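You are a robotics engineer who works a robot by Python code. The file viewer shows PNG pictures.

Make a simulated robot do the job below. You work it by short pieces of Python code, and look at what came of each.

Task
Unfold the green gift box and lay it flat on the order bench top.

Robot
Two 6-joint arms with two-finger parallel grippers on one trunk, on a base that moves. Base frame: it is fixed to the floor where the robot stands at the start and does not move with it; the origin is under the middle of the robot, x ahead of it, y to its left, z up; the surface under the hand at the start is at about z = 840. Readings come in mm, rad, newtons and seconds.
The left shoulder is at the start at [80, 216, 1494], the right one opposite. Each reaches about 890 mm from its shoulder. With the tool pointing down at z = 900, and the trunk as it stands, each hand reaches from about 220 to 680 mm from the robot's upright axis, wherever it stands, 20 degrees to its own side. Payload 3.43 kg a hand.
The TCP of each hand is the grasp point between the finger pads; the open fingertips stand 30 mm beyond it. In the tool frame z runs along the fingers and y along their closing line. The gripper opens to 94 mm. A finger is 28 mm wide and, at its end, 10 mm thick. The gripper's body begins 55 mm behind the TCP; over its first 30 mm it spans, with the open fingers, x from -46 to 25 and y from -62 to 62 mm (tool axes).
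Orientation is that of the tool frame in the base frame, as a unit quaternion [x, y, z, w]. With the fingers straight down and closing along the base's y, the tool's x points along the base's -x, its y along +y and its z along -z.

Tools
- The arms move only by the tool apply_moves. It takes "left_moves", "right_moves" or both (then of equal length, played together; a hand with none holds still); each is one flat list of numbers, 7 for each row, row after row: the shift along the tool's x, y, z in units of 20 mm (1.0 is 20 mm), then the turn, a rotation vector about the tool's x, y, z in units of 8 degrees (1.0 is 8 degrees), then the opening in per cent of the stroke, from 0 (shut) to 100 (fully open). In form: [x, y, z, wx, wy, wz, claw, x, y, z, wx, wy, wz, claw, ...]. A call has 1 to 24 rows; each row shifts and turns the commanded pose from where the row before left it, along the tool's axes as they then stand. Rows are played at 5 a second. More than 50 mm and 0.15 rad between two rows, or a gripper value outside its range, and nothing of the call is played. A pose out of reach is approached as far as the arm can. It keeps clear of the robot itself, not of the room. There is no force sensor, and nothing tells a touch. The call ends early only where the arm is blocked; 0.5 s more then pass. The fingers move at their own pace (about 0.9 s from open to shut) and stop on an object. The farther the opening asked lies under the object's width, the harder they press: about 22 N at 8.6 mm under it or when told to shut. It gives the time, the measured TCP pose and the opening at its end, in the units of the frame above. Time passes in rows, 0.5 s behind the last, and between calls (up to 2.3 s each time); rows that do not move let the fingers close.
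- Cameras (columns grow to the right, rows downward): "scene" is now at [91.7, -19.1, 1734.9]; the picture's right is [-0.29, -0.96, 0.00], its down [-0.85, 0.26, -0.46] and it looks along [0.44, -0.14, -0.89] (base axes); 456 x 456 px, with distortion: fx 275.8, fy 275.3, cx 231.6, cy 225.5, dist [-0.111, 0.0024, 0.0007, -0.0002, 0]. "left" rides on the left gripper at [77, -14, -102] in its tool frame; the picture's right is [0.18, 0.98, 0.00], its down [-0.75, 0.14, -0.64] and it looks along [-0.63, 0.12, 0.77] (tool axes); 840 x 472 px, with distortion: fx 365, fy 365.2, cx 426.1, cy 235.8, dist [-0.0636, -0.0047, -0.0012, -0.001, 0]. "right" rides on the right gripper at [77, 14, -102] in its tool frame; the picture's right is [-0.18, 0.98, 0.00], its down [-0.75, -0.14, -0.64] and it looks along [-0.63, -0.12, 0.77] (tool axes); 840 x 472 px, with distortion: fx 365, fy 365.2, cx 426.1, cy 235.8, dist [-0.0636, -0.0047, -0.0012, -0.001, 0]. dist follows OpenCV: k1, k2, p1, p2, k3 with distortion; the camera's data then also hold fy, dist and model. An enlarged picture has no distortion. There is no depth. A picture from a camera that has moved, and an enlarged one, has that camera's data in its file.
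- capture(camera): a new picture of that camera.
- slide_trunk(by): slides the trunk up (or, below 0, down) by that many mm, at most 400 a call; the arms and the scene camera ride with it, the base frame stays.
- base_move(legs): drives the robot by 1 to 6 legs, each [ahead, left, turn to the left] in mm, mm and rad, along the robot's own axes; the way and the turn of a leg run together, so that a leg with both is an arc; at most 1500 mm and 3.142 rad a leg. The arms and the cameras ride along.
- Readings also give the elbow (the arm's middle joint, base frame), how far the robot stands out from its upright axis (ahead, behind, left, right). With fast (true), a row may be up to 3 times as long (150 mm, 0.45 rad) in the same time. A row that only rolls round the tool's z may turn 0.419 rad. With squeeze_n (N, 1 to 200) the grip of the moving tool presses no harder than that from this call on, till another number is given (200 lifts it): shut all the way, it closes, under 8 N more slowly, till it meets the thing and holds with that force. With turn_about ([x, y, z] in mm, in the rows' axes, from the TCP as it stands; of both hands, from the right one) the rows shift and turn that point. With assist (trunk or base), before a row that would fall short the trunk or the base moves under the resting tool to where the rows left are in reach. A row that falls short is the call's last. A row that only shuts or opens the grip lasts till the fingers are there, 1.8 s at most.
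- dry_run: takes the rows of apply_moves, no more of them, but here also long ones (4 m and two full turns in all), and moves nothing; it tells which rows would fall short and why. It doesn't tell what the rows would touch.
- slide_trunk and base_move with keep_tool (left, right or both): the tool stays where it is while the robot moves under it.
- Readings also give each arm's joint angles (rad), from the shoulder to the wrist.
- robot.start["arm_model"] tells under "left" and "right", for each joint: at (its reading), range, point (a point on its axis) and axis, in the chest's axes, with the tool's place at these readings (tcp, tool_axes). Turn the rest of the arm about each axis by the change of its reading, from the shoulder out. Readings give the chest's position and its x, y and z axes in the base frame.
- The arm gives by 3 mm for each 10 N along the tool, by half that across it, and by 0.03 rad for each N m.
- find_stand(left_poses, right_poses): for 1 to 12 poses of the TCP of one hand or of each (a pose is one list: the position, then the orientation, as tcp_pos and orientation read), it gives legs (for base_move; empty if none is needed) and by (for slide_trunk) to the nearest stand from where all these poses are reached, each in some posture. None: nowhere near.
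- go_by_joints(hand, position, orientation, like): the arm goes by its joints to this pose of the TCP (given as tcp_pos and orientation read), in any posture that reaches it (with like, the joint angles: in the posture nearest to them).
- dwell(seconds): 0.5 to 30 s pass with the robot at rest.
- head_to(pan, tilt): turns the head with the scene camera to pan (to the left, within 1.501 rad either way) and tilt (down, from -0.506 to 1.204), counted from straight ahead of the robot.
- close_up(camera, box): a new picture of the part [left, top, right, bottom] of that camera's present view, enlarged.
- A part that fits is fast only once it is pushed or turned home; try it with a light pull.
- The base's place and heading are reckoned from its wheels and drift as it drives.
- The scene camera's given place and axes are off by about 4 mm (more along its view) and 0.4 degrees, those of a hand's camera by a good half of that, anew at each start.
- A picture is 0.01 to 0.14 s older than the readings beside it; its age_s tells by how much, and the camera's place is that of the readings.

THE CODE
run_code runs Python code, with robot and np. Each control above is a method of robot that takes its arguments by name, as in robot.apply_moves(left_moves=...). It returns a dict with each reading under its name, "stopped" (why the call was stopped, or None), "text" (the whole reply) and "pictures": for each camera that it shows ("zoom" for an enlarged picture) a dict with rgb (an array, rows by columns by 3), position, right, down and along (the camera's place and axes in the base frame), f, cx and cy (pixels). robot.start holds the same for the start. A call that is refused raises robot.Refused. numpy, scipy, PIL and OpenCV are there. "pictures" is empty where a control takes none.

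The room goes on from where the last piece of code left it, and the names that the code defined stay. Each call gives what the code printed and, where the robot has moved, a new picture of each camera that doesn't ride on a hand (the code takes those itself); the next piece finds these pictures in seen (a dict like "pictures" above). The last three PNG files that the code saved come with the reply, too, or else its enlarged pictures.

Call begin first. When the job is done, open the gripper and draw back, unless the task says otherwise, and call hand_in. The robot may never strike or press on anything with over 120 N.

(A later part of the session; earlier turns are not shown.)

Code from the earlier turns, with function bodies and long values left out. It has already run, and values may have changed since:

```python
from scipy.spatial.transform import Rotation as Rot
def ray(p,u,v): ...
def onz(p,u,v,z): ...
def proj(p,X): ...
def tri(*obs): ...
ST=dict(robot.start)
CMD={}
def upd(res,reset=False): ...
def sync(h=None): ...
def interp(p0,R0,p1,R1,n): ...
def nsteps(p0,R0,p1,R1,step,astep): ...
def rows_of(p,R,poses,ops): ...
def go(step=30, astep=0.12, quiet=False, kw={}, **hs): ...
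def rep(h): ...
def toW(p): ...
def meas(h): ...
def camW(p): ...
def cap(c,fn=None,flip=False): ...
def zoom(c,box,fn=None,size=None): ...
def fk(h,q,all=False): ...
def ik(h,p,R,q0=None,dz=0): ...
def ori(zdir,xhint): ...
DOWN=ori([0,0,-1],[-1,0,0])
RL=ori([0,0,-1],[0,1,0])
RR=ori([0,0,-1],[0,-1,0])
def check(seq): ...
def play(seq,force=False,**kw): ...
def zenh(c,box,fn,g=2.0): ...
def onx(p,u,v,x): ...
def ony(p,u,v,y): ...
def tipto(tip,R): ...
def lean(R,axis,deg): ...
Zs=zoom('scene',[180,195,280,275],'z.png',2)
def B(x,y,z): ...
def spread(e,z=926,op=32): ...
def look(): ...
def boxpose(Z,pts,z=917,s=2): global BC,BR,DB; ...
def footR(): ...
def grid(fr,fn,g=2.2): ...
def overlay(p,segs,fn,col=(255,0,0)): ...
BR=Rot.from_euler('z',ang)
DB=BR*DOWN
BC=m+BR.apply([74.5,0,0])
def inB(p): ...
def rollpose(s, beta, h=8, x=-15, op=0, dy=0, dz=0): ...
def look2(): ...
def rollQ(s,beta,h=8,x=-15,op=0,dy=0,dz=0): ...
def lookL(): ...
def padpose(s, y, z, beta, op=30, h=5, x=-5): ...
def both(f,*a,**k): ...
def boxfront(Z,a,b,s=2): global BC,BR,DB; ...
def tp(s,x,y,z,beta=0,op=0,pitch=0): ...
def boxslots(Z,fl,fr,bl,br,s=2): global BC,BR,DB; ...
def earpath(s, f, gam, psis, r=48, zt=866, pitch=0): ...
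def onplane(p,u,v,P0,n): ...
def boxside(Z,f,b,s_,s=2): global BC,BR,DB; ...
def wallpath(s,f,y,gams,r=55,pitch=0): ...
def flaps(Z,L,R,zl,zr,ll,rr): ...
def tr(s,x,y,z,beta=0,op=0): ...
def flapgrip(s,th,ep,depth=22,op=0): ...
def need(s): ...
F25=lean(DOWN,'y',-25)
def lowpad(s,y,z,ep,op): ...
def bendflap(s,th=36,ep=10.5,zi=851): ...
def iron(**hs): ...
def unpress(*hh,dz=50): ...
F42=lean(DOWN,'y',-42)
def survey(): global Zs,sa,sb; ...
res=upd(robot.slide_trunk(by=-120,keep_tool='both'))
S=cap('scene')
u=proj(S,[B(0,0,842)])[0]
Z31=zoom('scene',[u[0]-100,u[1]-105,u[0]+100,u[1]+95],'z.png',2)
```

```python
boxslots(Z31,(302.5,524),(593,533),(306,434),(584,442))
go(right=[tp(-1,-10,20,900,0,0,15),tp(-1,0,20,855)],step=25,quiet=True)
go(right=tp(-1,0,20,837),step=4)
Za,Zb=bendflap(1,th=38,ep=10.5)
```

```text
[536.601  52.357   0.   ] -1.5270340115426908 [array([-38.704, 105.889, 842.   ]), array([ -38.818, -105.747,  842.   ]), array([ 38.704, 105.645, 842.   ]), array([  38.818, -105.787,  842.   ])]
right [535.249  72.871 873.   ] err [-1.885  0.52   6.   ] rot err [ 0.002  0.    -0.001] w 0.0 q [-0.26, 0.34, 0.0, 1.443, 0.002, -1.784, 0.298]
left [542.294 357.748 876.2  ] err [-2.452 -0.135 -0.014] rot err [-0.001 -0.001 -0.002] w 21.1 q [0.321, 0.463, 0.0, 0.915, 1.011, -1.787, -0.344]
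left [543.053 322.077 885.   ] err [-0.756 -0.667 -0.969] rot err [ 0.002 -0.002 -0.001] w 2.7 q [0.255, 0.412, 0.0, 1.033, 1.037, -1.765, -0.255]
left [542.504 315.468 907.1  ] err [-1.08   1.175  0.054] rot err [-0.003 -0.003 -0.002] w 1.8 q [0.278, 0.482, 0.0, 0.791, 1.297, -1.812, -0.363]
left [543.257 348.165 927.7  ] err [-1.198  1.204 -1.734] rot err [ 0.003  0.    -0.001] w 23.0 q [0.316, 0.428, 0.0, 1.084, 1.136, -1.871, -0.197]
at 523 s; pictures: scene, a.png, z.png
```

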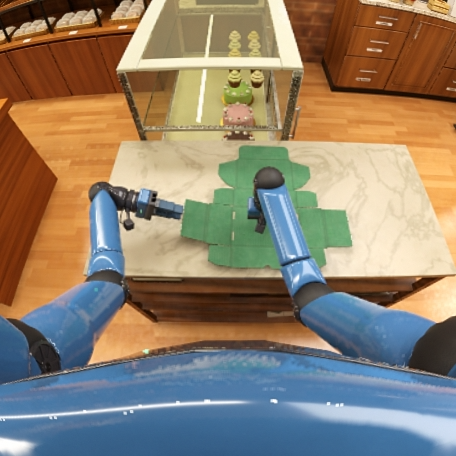

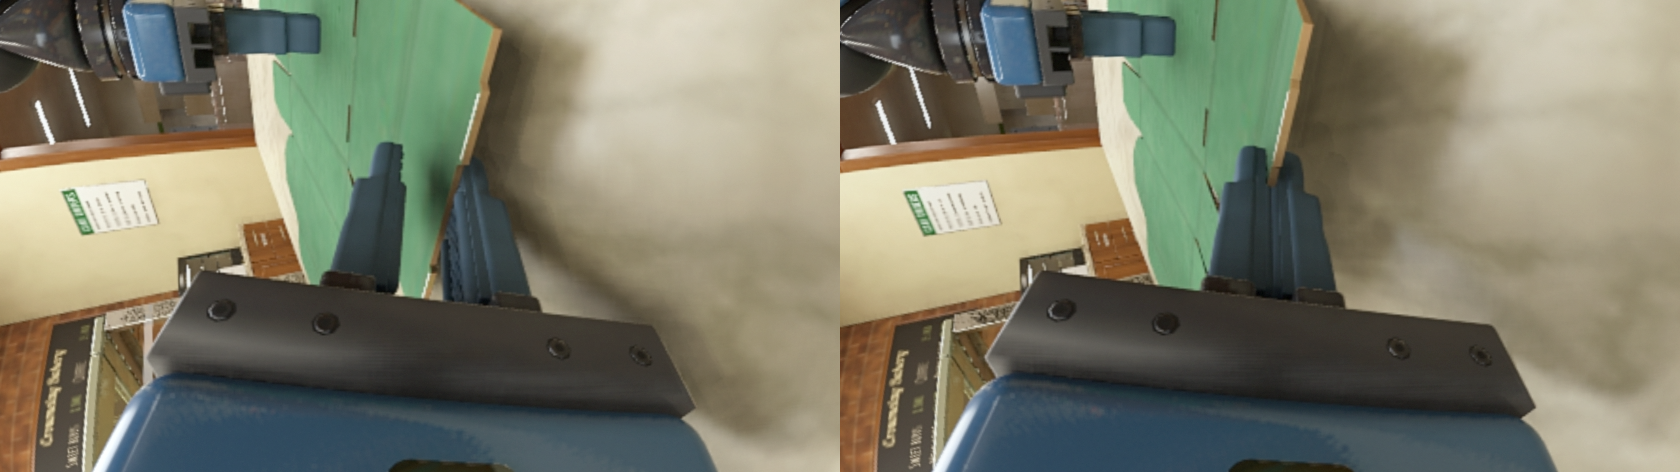

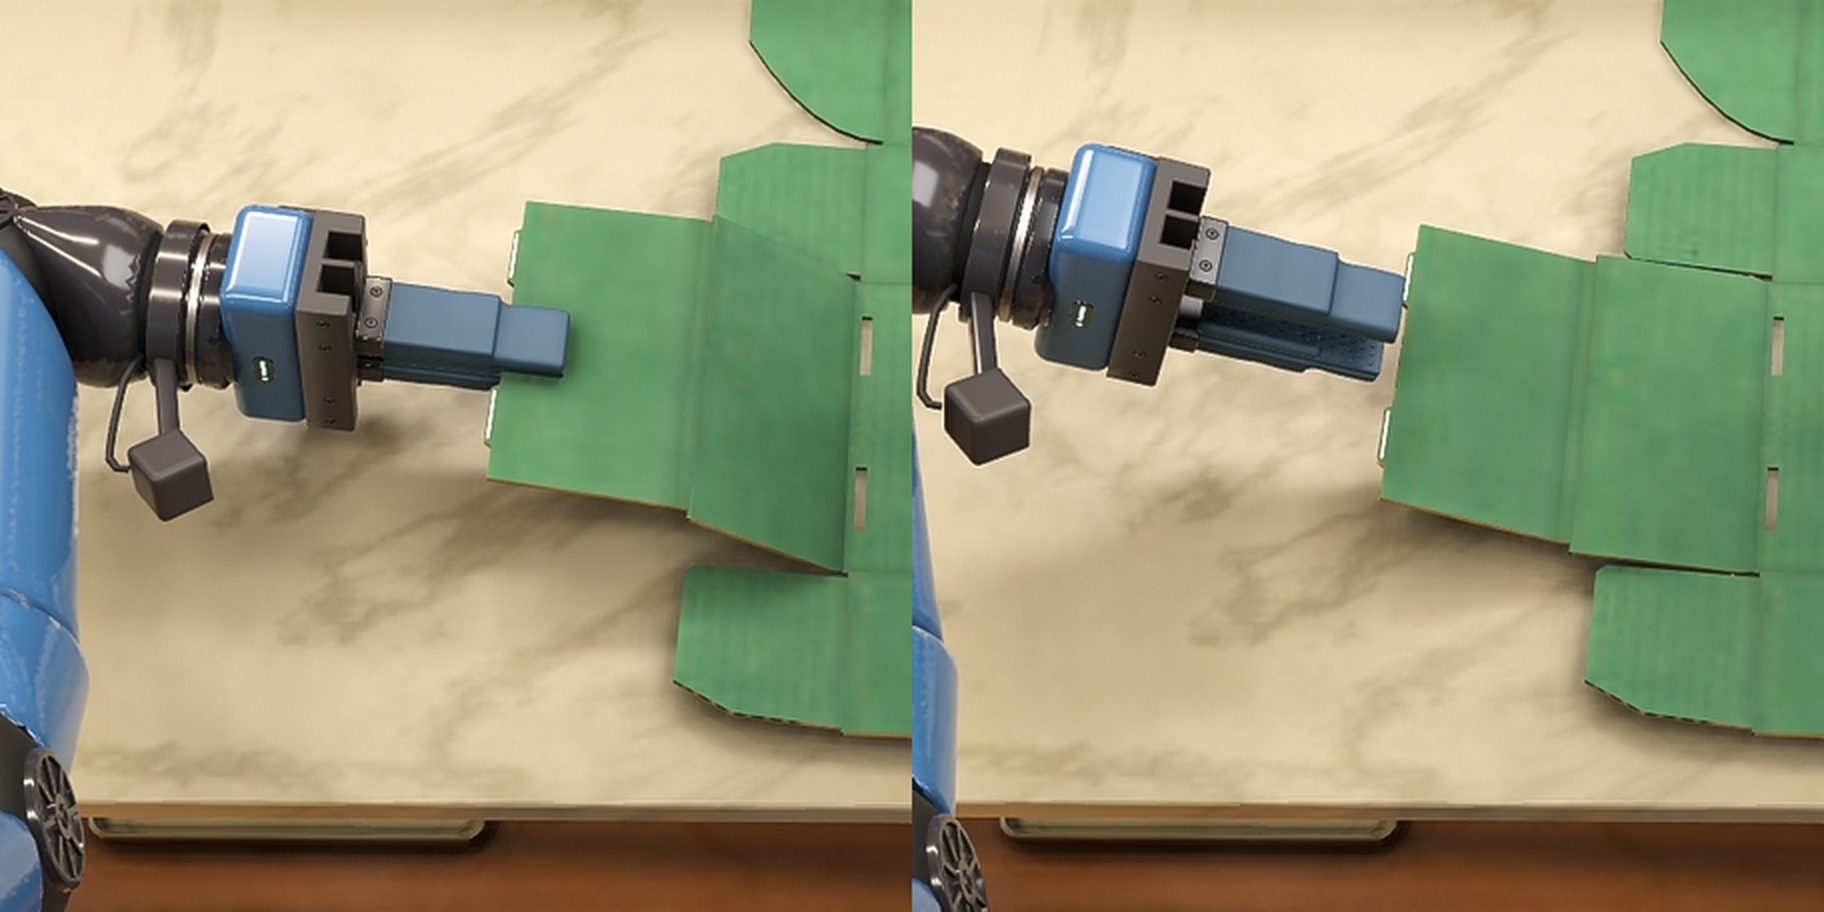

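```python
go(left=[tp(1,0,290,925,50,0),tp(1,-10,230,915,10,0,15),tp(1,0,197,890)],step=20,quiet=True)
go(left=[tp(1,0,197,850),tp(1,0,197,833)],step=5)
upd(robot.dwell(seconds=5))
go(left=[tp(1,0,197,870),tp(1,0,240,870),tp(1,0,240,850),tp(1,0,240,838)],step=6)
upd(robot.dwell(seconds=2))
go(left=[tp(1,0,240,865),([490,400,945],F25,0)],right=[tp(-1,0,20,865),([490,-30,945],F25,0)],step=20,quiet=True)
res=upd(robot.slide_trunk(by=120,keep_tool='both')); sync()
res=upd(robot.base_move(legs=[[0,-110,0]])); print(res['stopped'],ST['robot x, y, heading']); sync()
Z32=zoom('scene',[135,135,325,325],'z.png',2)
print(proj(Z32,[B(-38.8,105.8,842),B(-38.8,-105.8,842),B(38.8,105.8,842),B(38.8,-105.8,842)])*2)
```

```text
left [540.935 249.949 872.9  ] err [-0.916  0.661  9.9  ] rot err [ 0.001 -0.004 -0.005] w 0.1 q [-0.278, 0.368, 0.0, 1.396, 0.0, -1.765, 0.237]
left [540.915 292.924 873.9  ] err [-2.082  0.652  5.9  ] rot err [-0.001 -0.004 -0.005] w 0.1 q [-0.185, 0.34, 0.0, 1.438, 0.002, -1.778, 0.147]
None [16.9, 50.7, -0.314]
[[324.181 555.866]
 [601.991 564.383]
 [332.754 466.271]
 [600.067 474.133]]
at 548 s; pictures: scene, z.png
```

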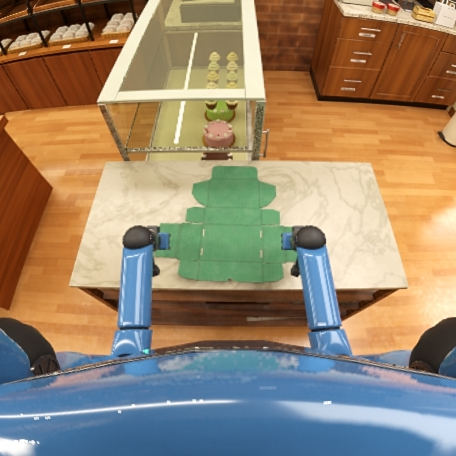

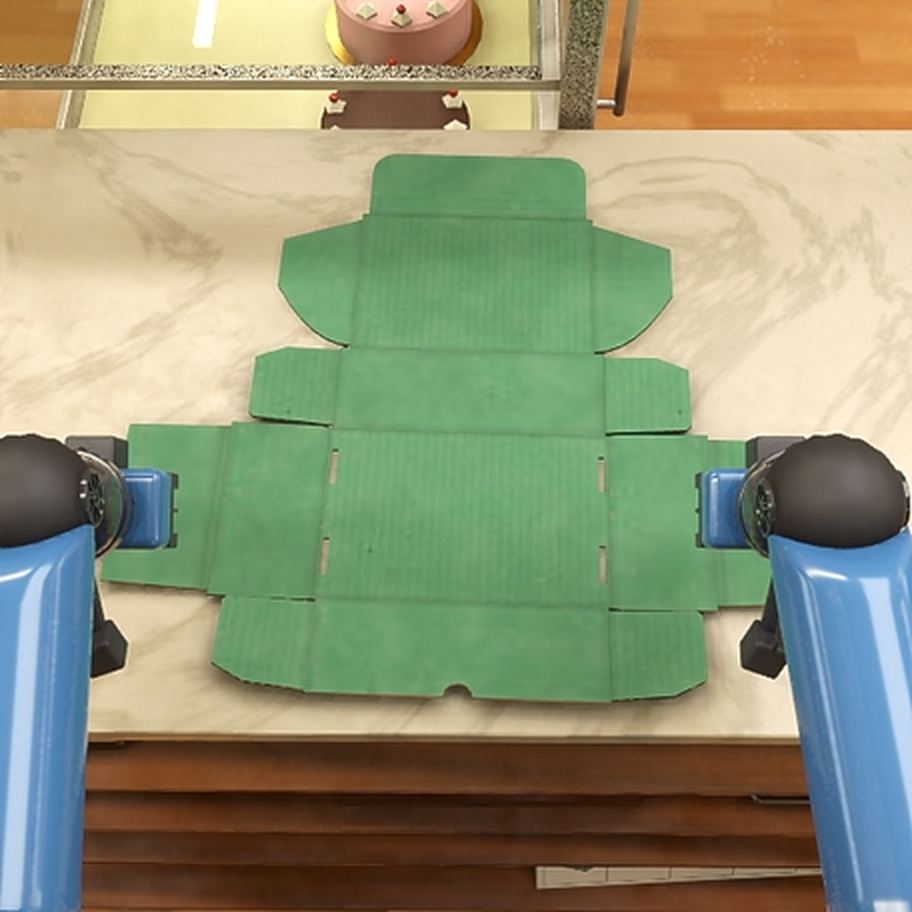

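```python
boxslots(Z32,(324.5,556),(603,564),(333,466),(601,474))
iron(left=(-77,65,DB),right=(-77,-65,DB)); upd(robot.dwell(seconds=25)); unpress('left','right',dz=45)
iron(left=(-122,65,DB),right=(-122,-65,DB)); upd(robot.dwell(seconds=3)); unpress('left','right',dz=60)
iron(left=(100,116,BR*RL),right=(100,-116,BR*RR)); upd(robot.dwell(seconds=20)); unpress('left','right',dz=70)
def survey():
    global Zs,sa,sb
    go(left=[(B(-70,260,950),F25,100),(B(-112,255,920),F42,100)],right=[(B(-70,-260,950),F25,100),(B(-112,-255,920),F42,100)],step=25,astep=0.14,quiet=True)
    Zs=zoom('scene',[135,135,325,325],'z.png',2)
    sa=zoom('left',[60,0,520,220],'a.png'); sb=zoom('right',[330,0,790,220],'b.png')
survey()
```

```text
[536.786  51.871   0.   ] -1.4821183635419544 [array([-38.977, 106.068, 842.   ]), array([ -38.701, -106.064,  842.   ]), array([ 38.977, 106.087, 842.   ]), array([  38.701, -106.09 ,  842.   ])]
left [460.796 119.834 873.8  ] err [-0.697  0.993 12.8  ] rot err [ 0.004 -0.012 -0.004] w 0.1 q [-0.374, 0.178, 0.0, 1.292, -0.005, -1.464, 0.337]
right [456.87   -9.464 872.1  ] err [-1.261  1.651 11.1  ] rot err [-0.002 -0.012  0.004] w 0.0 q [-0.38, 0.168, 0.0, 1.306, -0.007, -1.468, 0.414]
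left [416.653 121.113 872.   ] err [ 0.145  1.108 11.   ] rot err [ 0.003 -0.008 -0.004] w 0.1 q [-0.414, 0.054, 0.0, 1.447, -0.003, -1.499, 0.375]
right [412.029  -9.259 872.5  ] err [-1.117  0.692 11.5  ] rot err [-0.007 -0.009  0.004] w 0.0 q [-0.429, 0.045, 0.0, 1.456, -0.007, -1.499, 0.461]
CHECK left 13 [639.753 165.246 898.667] err 6.2 [-0.189  0.866  0.     0.218 -0.    -1.064 -1.416]
CHECK right 14 [633.753 -66.676 883.   ] err 6.4 [-0.165  0.838  0.     0.217  0.    -1.036 -1.372]
Traceback (most recent call last):
  File "code85", line 4, in <module>
    iron(left=(100,116,BR*RL),right=(100,-116,BR*RR)); upd(robot.dwell(seconds=20)); unpress('left','right',dz=70)
    ~~~~^^^^^^^^^^^^^^^^^^^^^^^^^^^^^^^^^^^^^^^^^^^^^
  File "code80", line 6, in iron
    go(step=22,astep=0.14,quiet=True,**up)
    ~~^^^^^^^^^^^^^^^^^^^^^^^^^^^^^^^^^^^^
  File "code3", line 54, in go
    res=play(seq,**kw)
  File "code6", line 17, in play
    if not force and not check(seq): raise RuntimeError('unreachable')
                                     ^^^^^^^^^^^^^^^^^^^^^^^^^^^^^^^^^
RuntimeError: unreachable
at 587 s; pictures: scene
```

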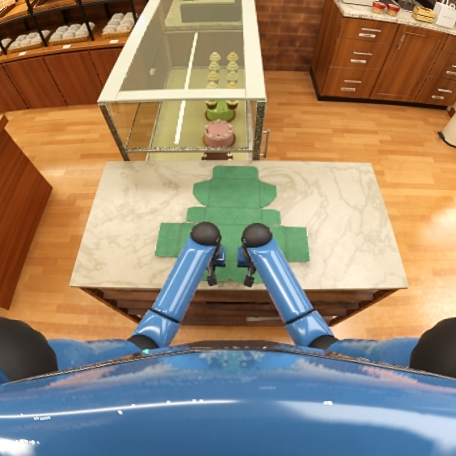

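```python
res=upd(robot.slide_trunk(by=-60,keep_tool='both')); sync()
go(left=tp(1,0,130,900),right=tp(-1,0,-130,900),step=25,quiet=True)
iron(left=(105,116,BR*RL),right=(105,-116,BR*RR)); upd(robot.dwell(seconds=20)); unpress('left','right',dz=45)
iron(left=(105,158,BR*RL),right=(105,-158,BR*RR)); upd(robot.dwell(seconds=2)); unpress('left','right',dz=70)
def survey():
    global Zs,sa,sb
    go(left=[(B(-60,260,940),F25,100),(B(-105,255,920),F42,100)],right=[(B(-60,-260,940),F25,100),(B(-105,-255,920),F42,100)],step=25,astep=0.14,quiet=True)
    Zs=zoom('scene',[130,130,335,335],'z.png',2)
    sa=zoom('left',[60,0,520,220],'a.png'); sb=zoom('right',[330,0,790,220],'b.png')
survey()
```

```text
left [642.172 166.667 873.1  ] err [-2.58  1.55 12.1 ] rot err [-0.003 -0.008  0.003] w 0.1 q [-0.183, 0.819, 0.0, 0.417, 0.002, -1.232, -1.419]
right [638.314 -68.063 873.8  ] err [-0.437 -1.257 12.8  ] rot err [ 0.001 -0.008  0.   ] w 0.0 q [-0.162, 0.74, 0.0, 0.572, 0.002, -1.309, -1.375]
CHECK left 0 [644.752 165.117 868.5  ] err 1.2 [-0.185  0.909  0.     0.218  0.001 -1.13  -1.422]
Traceback (most recent call last):
  File "code86", line 3, in <module>
    iron(left=(105,116,BR*RL),right=(105,-116,BR*RR)); upd(robot.dwell(seconds=20)); unpress('left','right',dz=45)
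                                                                                     ~~~~~~~^^^^^^^^^^^^^^^^^^^^^^
  File "code80", line 9, in unpress
    go(step=8,quiet=True,**{h:(CMD[h][0]+[0,0,dz],None,0) for h in hh})
    ~~^^^^^^^^^^^^^^^^^^^^^^^^^^^^^^^^^^^^^^^^^^^^^^^^^^^^^^^^^^^^^^^^^
  File "code3", line 54, in go
    res=play(seq,**kw)
  File "code6", line 17, in play
    if not force and not check(seq): raise RuntimeError('unreachable')
                                     ^^^^^^^^^^^^^^^^^^^^^^^^^^^^^^^^^
RuntimeError: unreachable
at 616 s; pictures: scene
```

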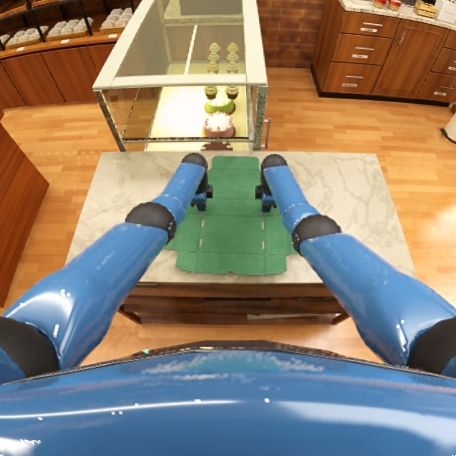

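```python
go(step=12,kw=dict(force=True),**{h:(CMD[h][0]+[0,0,45],None,0) for h in ('left','right')})
go(left=tr(1,92,158,870),right=tr(-1,92,-158,870),step=15,quiet=True)
go(left=[tr(1,92,158,850),tr(1,92,158,838)],right=[tr(-1,92,-158,850),tr(-1,92,-158,838)],step=5)
upd(robot.dwell(seconds=2)); unpress('left','right',dz=70)
def survey():
    global Zs,sa,sb
    go(left=[(B(-60,260,940),F25,100),(B(-105,255,920),F42,100)],right=[(B(-60,-260,940),F25,100),(B(-105,-255,920),F42,100)],step=25,astep=0.14,quiet=True)
    Zs=zoom('scene',[130,130,335,335],'z.png',2)
    sa=zoom('left',[60,0,520,220],'a.png'); sb=zoom('right',[330,0,790,220],'b.png')
survey()
```

```text
left [643.562 165.968 905.8  ] err [-1.189  0.852 -0.2  ] rot err [-0.004 -0.002  0.005] w 0.1 q [-0.183, 0.696, 0.0, 0.777, 0.003, -1.473, -1.417]
right [637.937 -66.924 903.4  ] err [-0.814 -0.118 -2.6  ] rot err [0.002 0.006 0.002] w 0.0 q [-0.164, 0.658, 0.0, 0.838, 0.002, -1.499, -1.374]
left [630.702 207.954 873.3  ] err [-2.14   0.515  5.3  ] rot err [-0.002 -0.006  0.003] w 0.1 q [-0.113, 0.661, 0.0, 0.728, 0.003, -1.384, -1.489]
right [ 623.566 -110.665  873.4  ] err [-1.102 -2.209  5.4  ] rot err [ 0.    -0.003  0.   ] w 0.0 q [-0.093, 0.607, 0.0, 0.822, 0.002, -1.429, -1.445]
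at 628 s; pictures: scene, z.png, a.png, b.png
```

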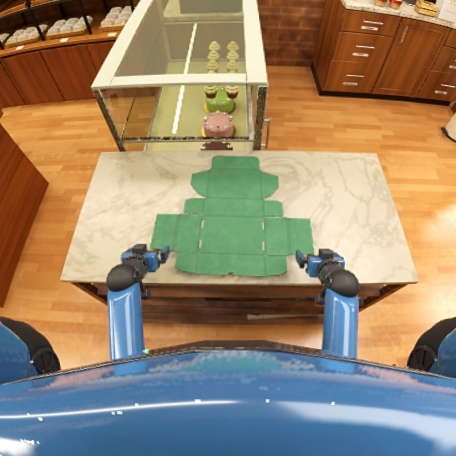

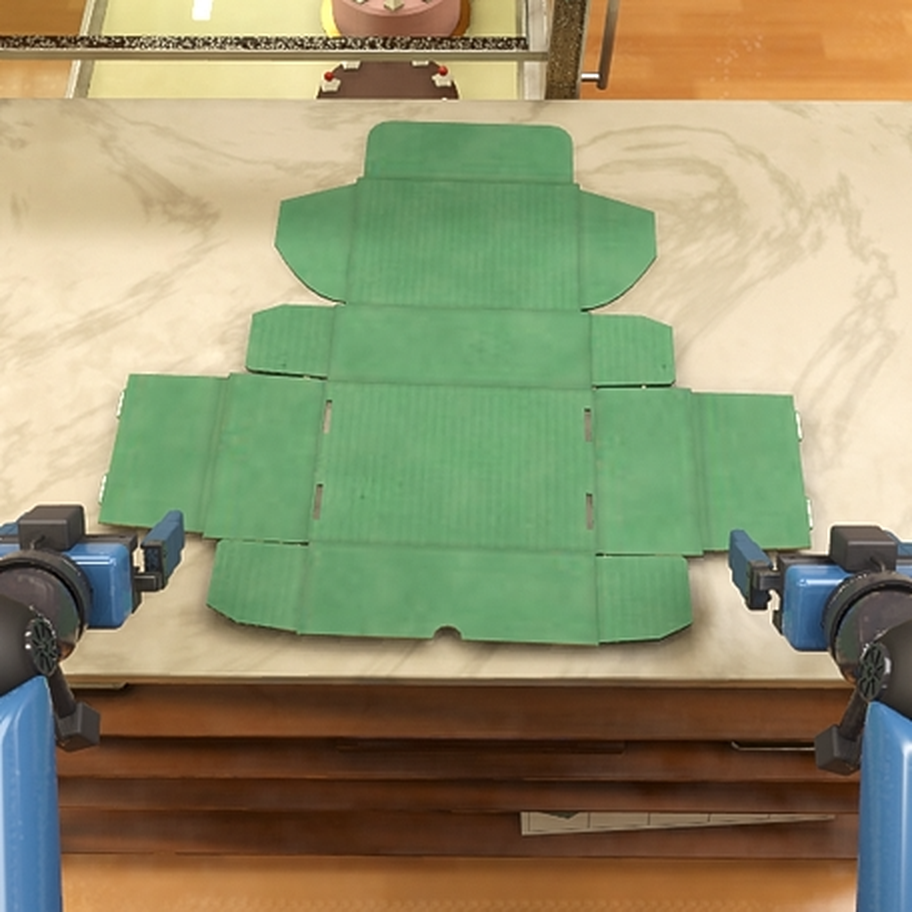

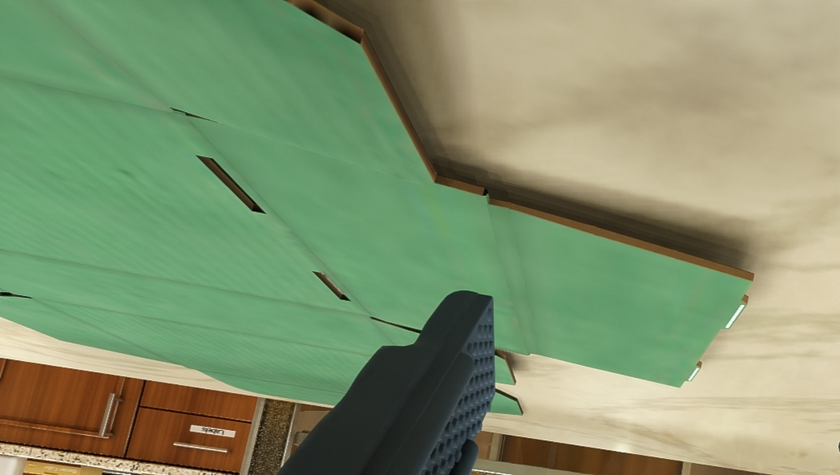

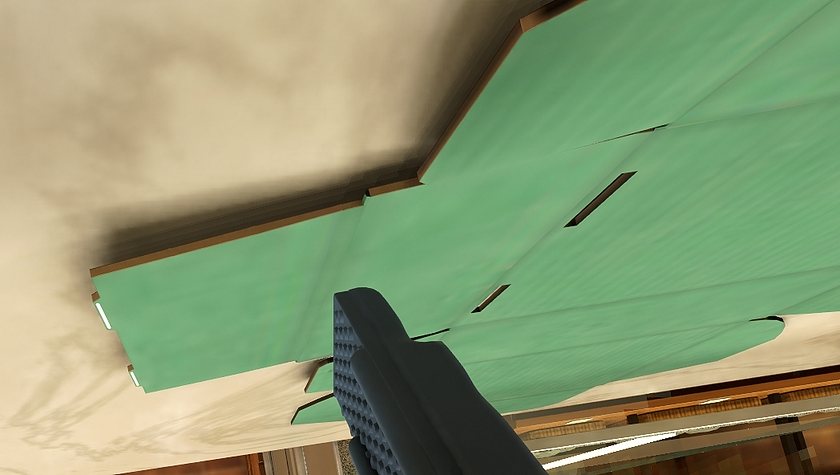

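```python
boxslots(Zs,(318,501),(590,510),(328,417),(588,424))
for n,zz,p,uv in [('L flap front',(99,522),sa,(752,281)),('L flap back',(129,374),sa,(682,387)),('L outer front',(203,537),sa,(485,195)),('L ear F tip',(207,605),sa,(360,44)),('L slot',(318,501),sa,(231,184)),('L back ear',(254,314),sa,(515,385)),('L dust',(280,201),sa,(522,415)),
                  ('R flap front',(809,548),sb,(92,277)),('R flap back',(793,395),sb,(146,392)),('R outer front',(702,554),sb,(371,196)),('R ear F tip',(692,623),sb,(524,32)),('R slot',(590,510),sb,(600,199)),('R dust',(655,211),sb,(291,424)),('R back ear',(672,326),sb,(306,393))]:
    X,e=tri((Zs,zz[0]/2,zz[1]/2),(p,*uv)); print(n,inB(X),np.round(e,1))
print('front edge x',onz(Zs,300,339,840)[0],'far edge x',onz(Zs,230,50,840)[0],'blank',onz(Zs,598/2,644/2,852),onz(Zs,200,61,842))
```

```text
[538.73   51.155   0.   ] -1.511507604036066 [array([-38.012, 106.72 , 842.   ]), array([ -38.606, -105.934,  842.   ]), array([ 38.012, 105.379, 842.   ]), array([  38.606, -106.165,  842.   ])]
L flap front [-67.847 273.617 855.801] [3.3 3.3]
L flap back [ 67.313 274.383 853.102] [3.6 3.6]
L outer front [-72.615 193.722 848.159] [3. 3.]
L ear F tip [-129.268  181.219  855.532] [3.3 3.3]
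L slot [-36.414 108.289 842.489] [2.2 2.2]
L back ear [133.75  179.578 850.242] [4. 4.]
L dust [263.405 171.216 843.084] [3.1 3.1]
R flap front [ -72.187 -269.549  858.109] [1.6 1.6]
R flap back [  63.633 -272.217  855.641] [1. 1.]
R outer front [ -76.306 -189.393  850.983] [0.9 0.9]
R ear F tip [-133.377 -177.045  857.838] [1.5 1.5]
R slot [ -39.457 -106.091  845.032] [0.7 0.7]
R dust [ 261.405 -173.055  844.466] [1.7 1.7]
R back ear [ 130.895 -179.315  852.229] [1.5 1.5]
front edge x 363.6521700656402 far edge x 934.3198313977302 blank [385.139 -52.854 852.   ] [903.414 106.21  842.   ]
at 628 s; pictures: none, as the robot has not moved
```

```python
go(left=[(B(-60,200,940),F25,0),tp(1,10,75,880),tp(1,10,75,850)],right=[(B(-60,-200,940),F25,0),tp(-1,10,-75,880),tp(-1,10,-75,850)],step=25,quiet=True)
go(left=tp(1,10,75,838.5),right=tp(-1,10,-75,838.5),step=4)
def drag(c,yaw,z=838.5):
    global BC,BR,DB
    BC=np.array([c[0],c[1],0.]); BR=Rot.from_euler('z',yaw,degrees=True); DB=BR*DOWN
    go(left=tp(1,10,75,z),right=tp(-1,10,-75,z),step=6)
drag((510,51),-0.8)
Z33=zoom('scene',[130,130,335,335],'z.png',2)
print(proj(Z33,[B(367,0,842),B(-148,0,852),B(-68,272,853),B(-68,-272,853)])*2)
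```

```text
left [548.372 126.733 872.5  ] err [-2.333  0.868  4.   ] rot err [-0.001 -0.004  0.005] w 0.0 q [-0.298, 0.401, 0.0, 1.168, 0.0, -1.566, 0.267]
right [545.768 -24.04  873.2  ] err [-0.98   0.043  4.7  ] rot err [-0.002 -0.002  0.001] w 0.0 q [-0.284, 0.38, 0.0, 1.199, -0.002, -1.581, 0.319]
left [520.26 127.32 874.4 ] err [-0.786  1.467  5.9  ] rot err [-0.002 -0.012  0.002] w 0.0 q [-0.316, 0.305, 0.0, 1.314, -0.002, -1.609, 0.295]
right [522.368 -23.683 873.   ] err [3.416 0.449 4.5  ] rot err [ 0.001 -0.008 -0.004] w 0.0 q [-0.3, 0.298, 0.0, 1.325, 0.0, -1.618, 0.325]
[[463.671 143.647]
 [452.046 672.745]
 [ 92.86  561.388]
 [818.108 575.907]]
at 634 s; pictures: scene, z.png
```

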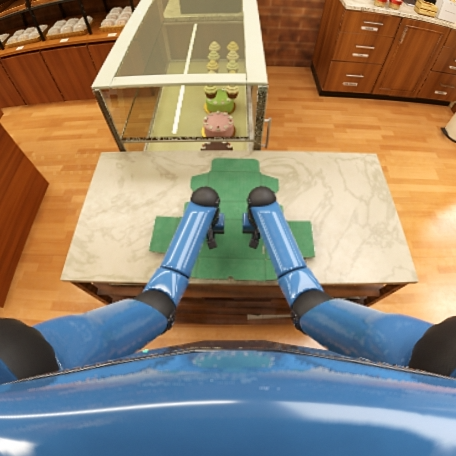

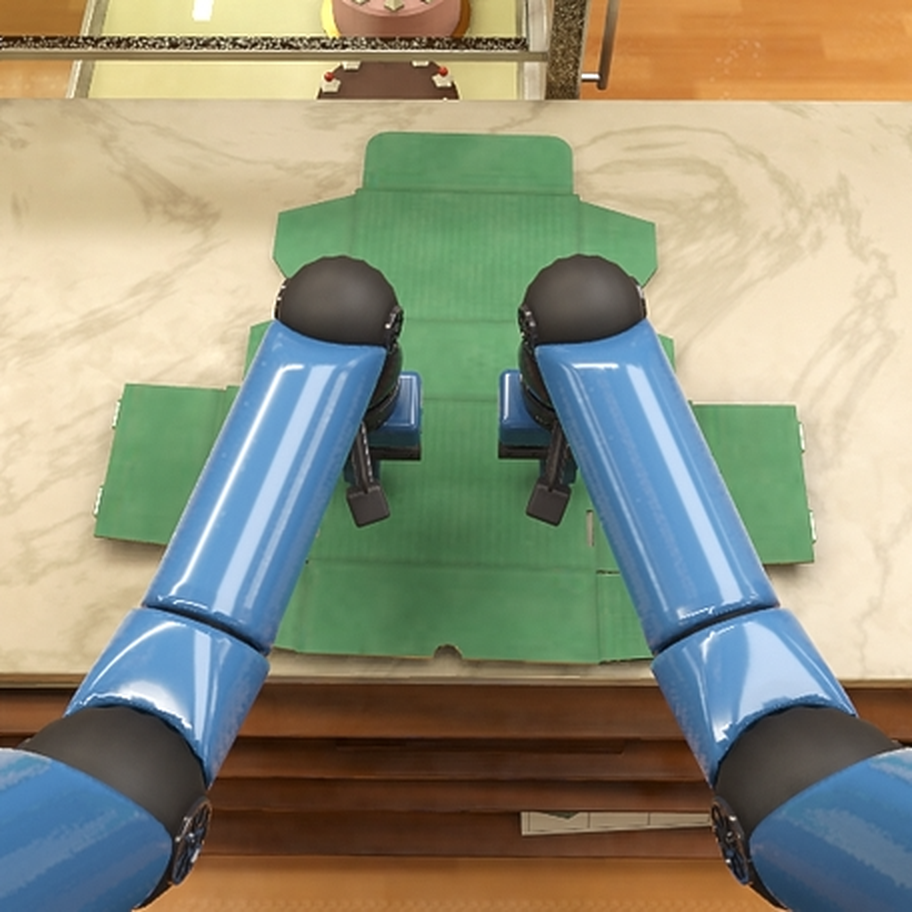

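```python
unpress('left','right',dz=35)
BC=np.array([524.5,51,0]); BR=Rot.from_euler('z',-1.5,degrees=True); DB=BR*DOWN
go(left=tp(1,40,300,880),right=tp(-1,40,-300,880),step=25,quiet=True); sync()
Z34=zoom('scene',[130,130,335,335],'z.png',2)
print(proj(Z34,[B(-38.8,105.8,842),B(-38.8,-105.8,842),B(38.8,105.8,842),B(38.8,-105.8,842)])*2)
```

```text
[[318.175 518.291]
 [590.884 526.641]
 [326.738 431.285]
 [588.508 438.977]]
at 638 s; pictures: scene, z.png
```

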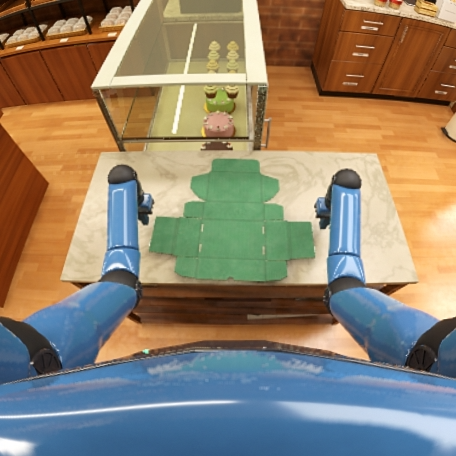

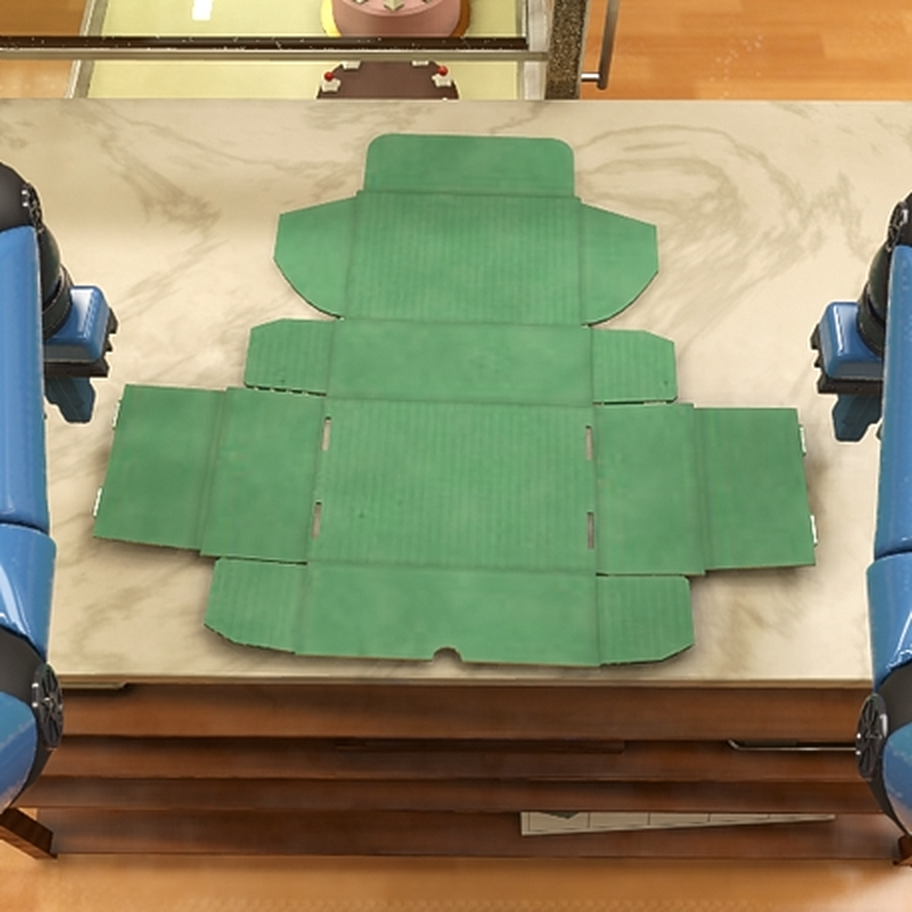

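```python
boxslots(Z34,(317,520),(591,530),(326.5,433),(589,442))
go(left=[tp(1,92,240,875),tp(1,92,240,844)],right=[tp(-1,92,-240,875),tp(-1,92,-240,844)],step=15)
go(left=tp(1,82,240,844),right=tp(-1,82,-240,844),step=4,quiet=True)
BC=np.array([433,BC[1],0.]); BR=Rot.from_euler('z',0,degrees=True); DB=BR*DOWN
go(left=tp(1,82,240,844),right=tp(-1,82,-240,844),step=7)
go(left=[tp(1,90,240,844),tp(1,90,250,885),tp(1,70,320,885)],right=[tp(-1,90,-240,844),tp(-1,90,-250,885),tp(-1,70,-320,885)],step=15,quiet=True)
Z35=zoom('scene',[130,130,335,335],'z.png',2)
print(proj(Z35,[B(-38.8,105.8,842),B(-38.8,-105.8,842),B(38.8,105.8,842),B(38.8,-105.8,842)])*2)
```

```text
[522.313  51.203   0.   ] -1.8431671144752342 [array([-38.747, 106.233, 842.   ]), array([ -38.837, -106.181,  842.   ]), array([ 38.747, 105.973, 842.   ]), array([  38.837, -106.025,  842.   ])]
left [623.472 286.993 874.9  ] err [ 1.488 -1.128  0.9  ] rot err [0.004 0.001 0.001] w 0.0 q [0.026, 0.597, 0.0, 0.853, -0.005, -1.45, -0.065]
right [ 606.32  -189.597  873.8  ] err [-0.225  2.035 -0.2  ] rot err [ 0.002 -0.002 -0.002] w 0.0 q [0.058, 0.508, 0.0, 1.007, 0.002, -1.511, -0.016]
left [517.48  291.479 874.   ] err [ 2.48   0.275 -0.   ] rot err [ 0.005 -0.003 -0.005] w 0.0 q [0.042, 0.232, 0.0, 1.422, -0.003, -1.651, -0.056]
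right [ 512.5   -186.871  874.2  ] err [-2.5    1.926  0.2  ] rot err [-0.005 -0.007 -0.009] w 0.0 q [0.059, 0.209, 0.0, 1.452, -0.003, -1.655, -0.042]
[[311.325 634.336]
 [598.326 636.386]
 [317.99  537.935]
 [592.888 539.815]]
at 647 s; pictures: scene, z.png
```

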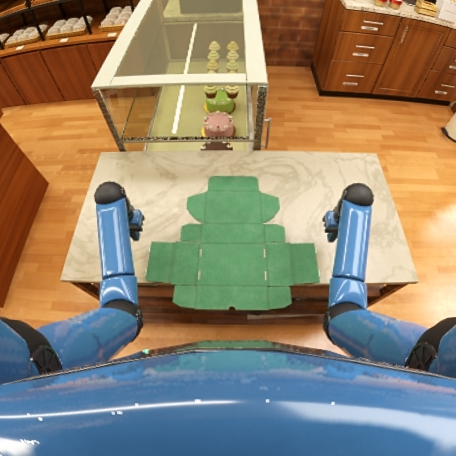

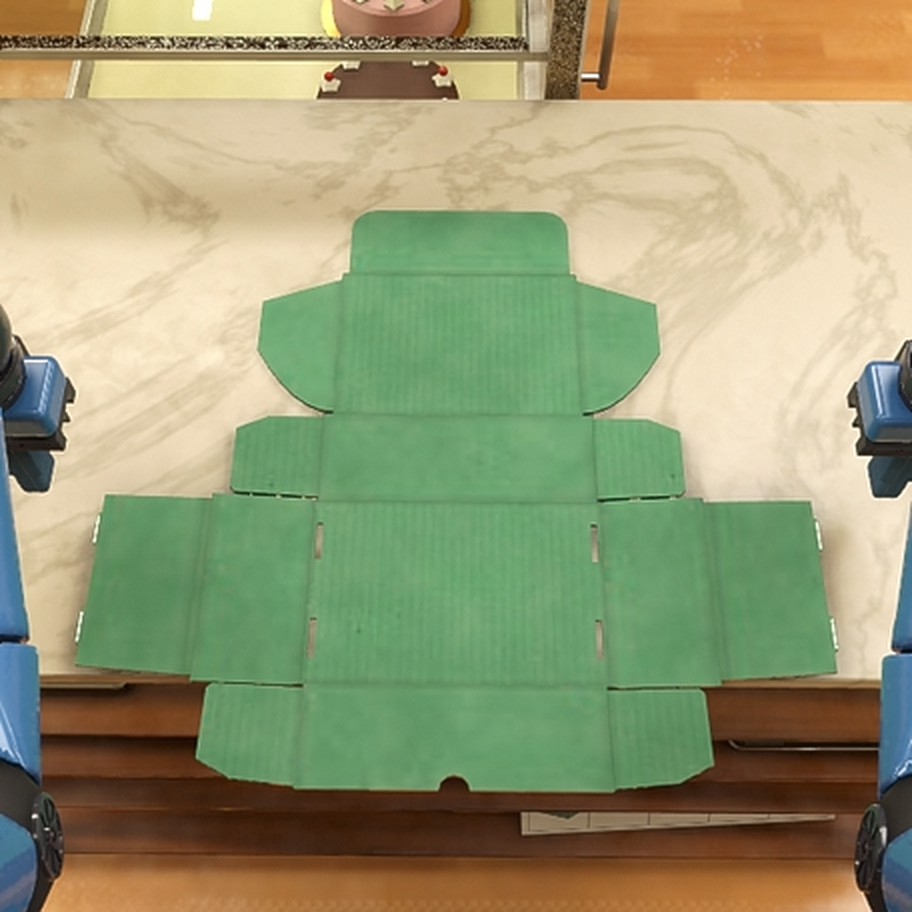

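```python
boxslots(Z35,(312,638),(599,640),(319,541),(594,543))
go(left=[tp(1,-60,180,895),tp(1,-131,65,875)],right=[tp(-1,0,-180,895),tp(-1,-5,-60,875)],step=25,quiet=True)
go(right=[tp(-1,-5,-60,850),tp(-1,-5,-60,836)],step=6)
go(left=[tp(1,-133,65,850),tp(1,-133,65,836),tp(1,-132,65,823.5)],step=4)
upd(robot.dwell(seconds=2))
R50=cap('right','r.png'); L50=cap('left','l.png')
go(left=[tp(1,-133,65,850),tp(1,-133,65,880)],step=6,quiet=True)
go(left=[tp(1,-90,240,890)],right=[tp(-1,-5,-60,875),tp(-1,-90,-240,890)],step=20,quiet=True)
Z36=zoom('scene',[130,130,335,335],'z.png',2)
```

```text
[430.284  50.523   0.   ] -0.002823127994265504 [array([-38.924, 105.786, 842.   ]), array([ -38.855, -105.471,  842.   ]), array([ 38.924, 105.528, 842.   ]), array([  38.855, -105.843,  842.   ])]
right [426.262  -7.703 872.9  ] err [0.981 1.774 6.9  ] rot err [-0.005 -0.009 -0.009] w 0.0 q [-0.421, 0.059, 0.0, 1.637, -0.007, -1.693, 0.436]
left [299.29  114.773 854.1  ] err [ 1.002 -0.756  0.6  ] rot err [ 0.003 -0.008 -0.003] w 0.0 q [-0.614, -0.241, 0.0, 1.885, -0.005, -1.642, 0.6]
at 666 s; pictures: scene, r.png, l.png, z.png
```

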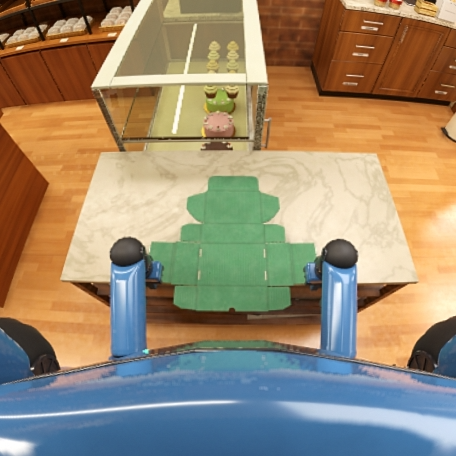

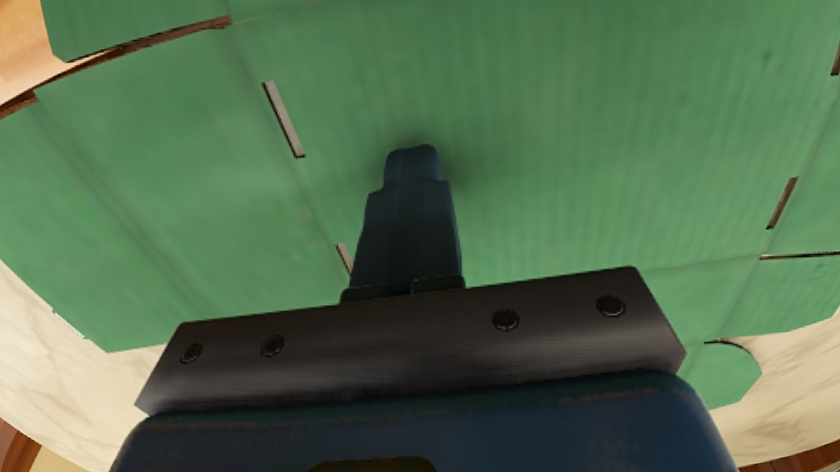

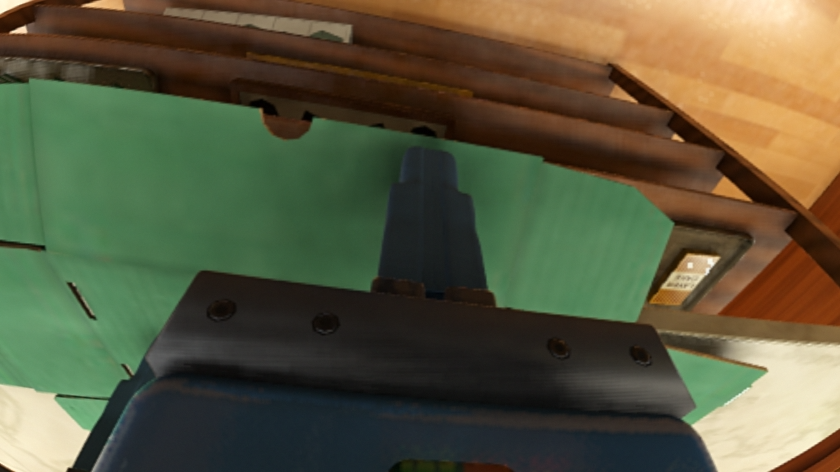

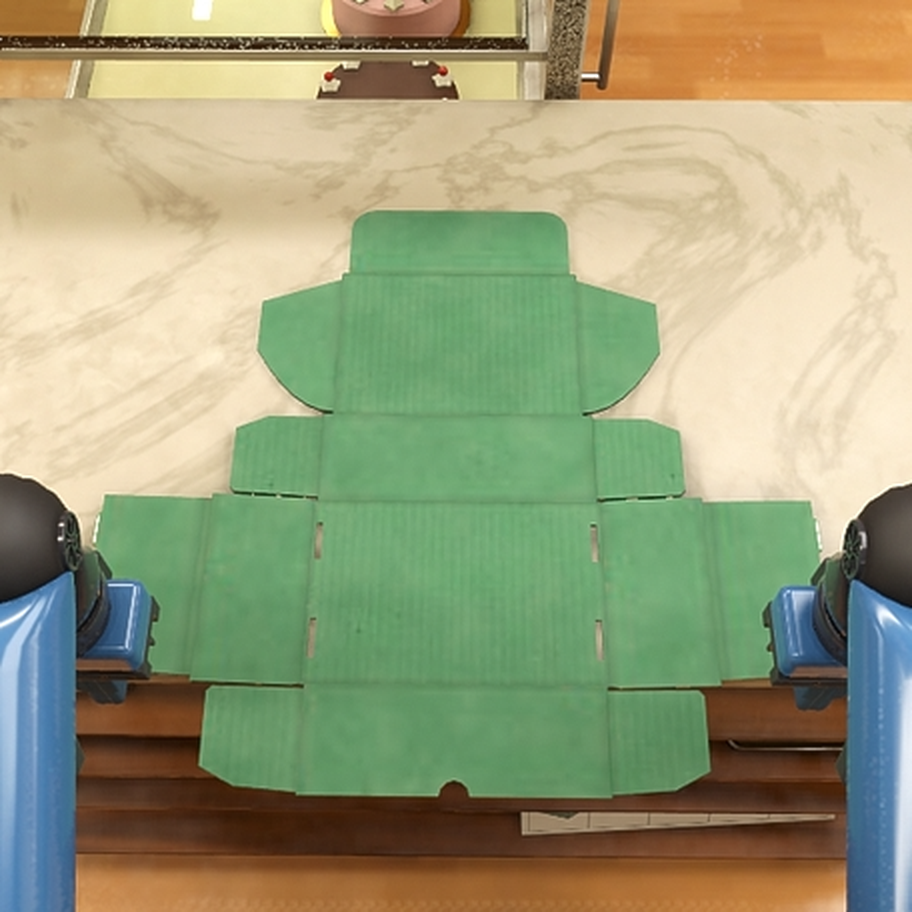

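```python
go(left=[tp(1,-92,240,870),tp(1,-92,240,844.5)],right=[tp(-1,-92,-240,870),tp(-1,-92,-240,844.5)],step=10,quiet=True)
go(left=tp(1,-58,240,844.5),right=tp(-1,-58,-240,844.5),step=3)
Z37=zoom('scene',[130,130,335,335],'z.png',2)
```

```text
left [374.287 288.377 875.9  ] err [ 1.99  -2.148  1.4  ] rot err [ 0.005 -0.003 -0.003] w 0.0 q [0.065, -0.166, 0.0, 1.885, -0.003, -1.714, -0.079]
right [ 371.714 -187.7    874.3  ] err [-0.559  1.775 -0.2  ] rot err [-0.003 -0.009 -0.007] w 0.0 q [0.086, -0.185, 0.0, 1.899, -0.003, -1.707, -0.07]
at 670 s; pictures: scene, z.png
```

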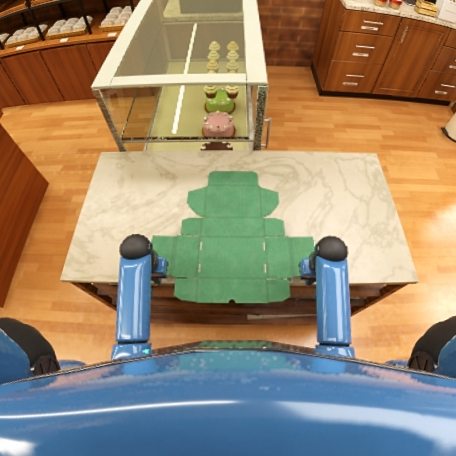

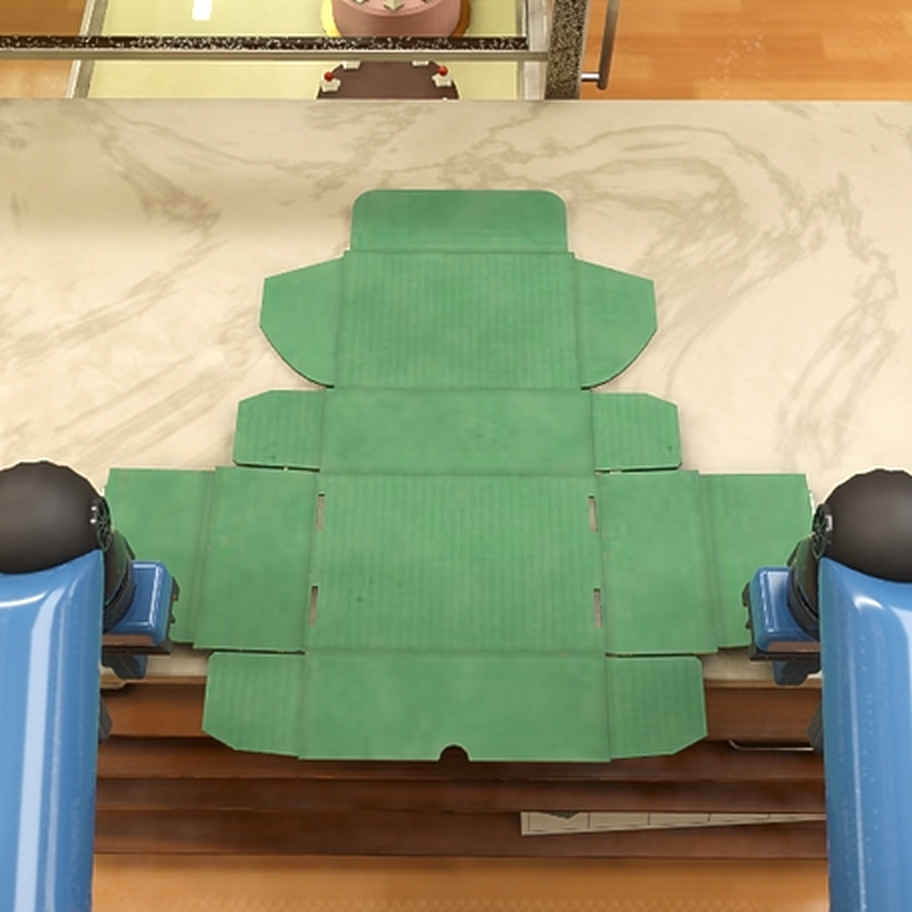

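```python
print(rep('left'), rep('right'))
print(BC, BR)
import inspect
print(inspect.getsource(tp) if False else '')
zoom('scene',[130,130,335,335],'z.png',2)
```

```text
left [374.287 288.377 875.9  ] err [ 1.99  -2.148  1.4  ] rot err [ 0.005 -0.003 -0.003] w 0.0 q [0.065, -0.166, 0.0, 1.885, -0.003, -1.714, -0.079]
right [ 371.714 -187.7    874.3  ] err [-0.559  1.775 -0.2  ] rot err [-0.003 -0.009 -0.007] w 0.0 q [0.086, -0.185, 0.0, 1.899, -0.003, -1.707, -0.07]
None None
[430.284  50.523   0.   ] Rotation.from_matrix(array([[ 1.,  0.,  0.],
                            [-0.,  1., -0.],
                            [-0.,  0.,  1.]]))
at 670 s; pictures: z.png
```

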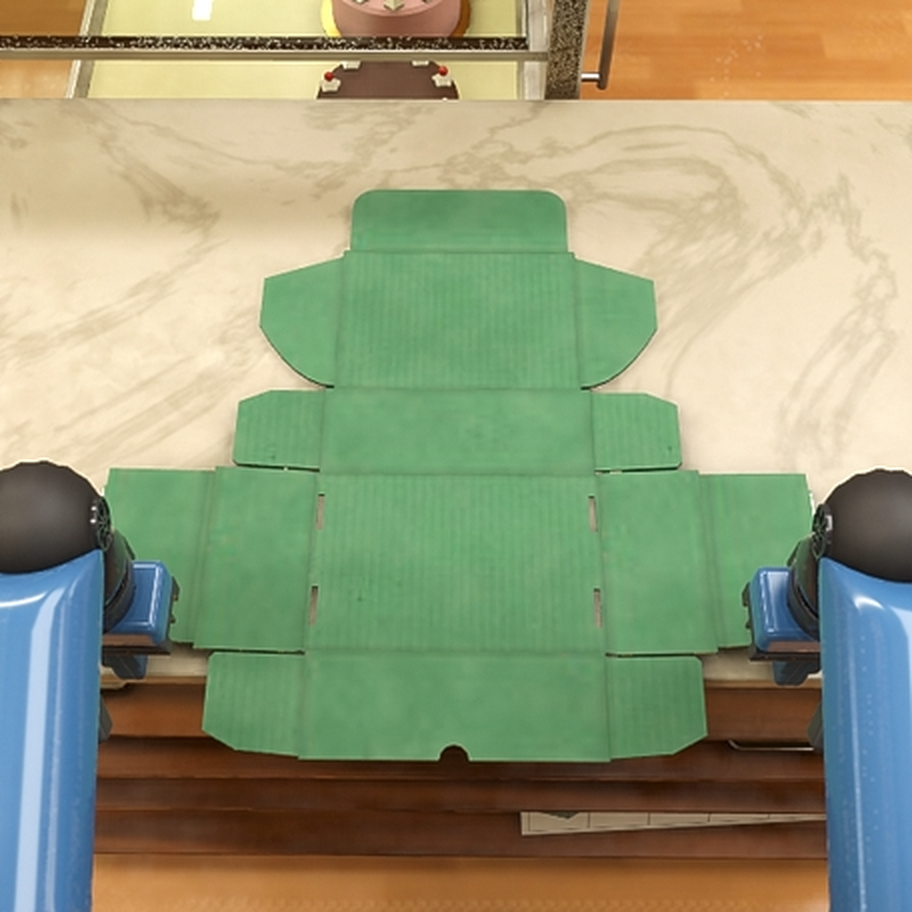

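```python
go(left=tp(1,-15,240,844.5),right=tp(-1,-15,-240,844.5),step=6)
zoom('scene',[130,130,335,335],'z.png',2)
```

```text
left [417.515 288.27  875.3  ] err [ 2.219 -2.253  0.8  ] rot err [ 0.005 -0.003 -0.003] w 0.0 q [0.052, -0.047, 0.0, 1.768, -0.003, -1.716, -0.066]
right [ 416.112 -187.841  874.5  ] err [ 0.84   1.636 -0.   ] rot err [-0.003 -0.009 -0.007] w 0.0 q [0.075, -0.066, 0.0, 1.784, -0.003, -1.71, -0.059]
at 672 s; pictures: scene, z.png
```

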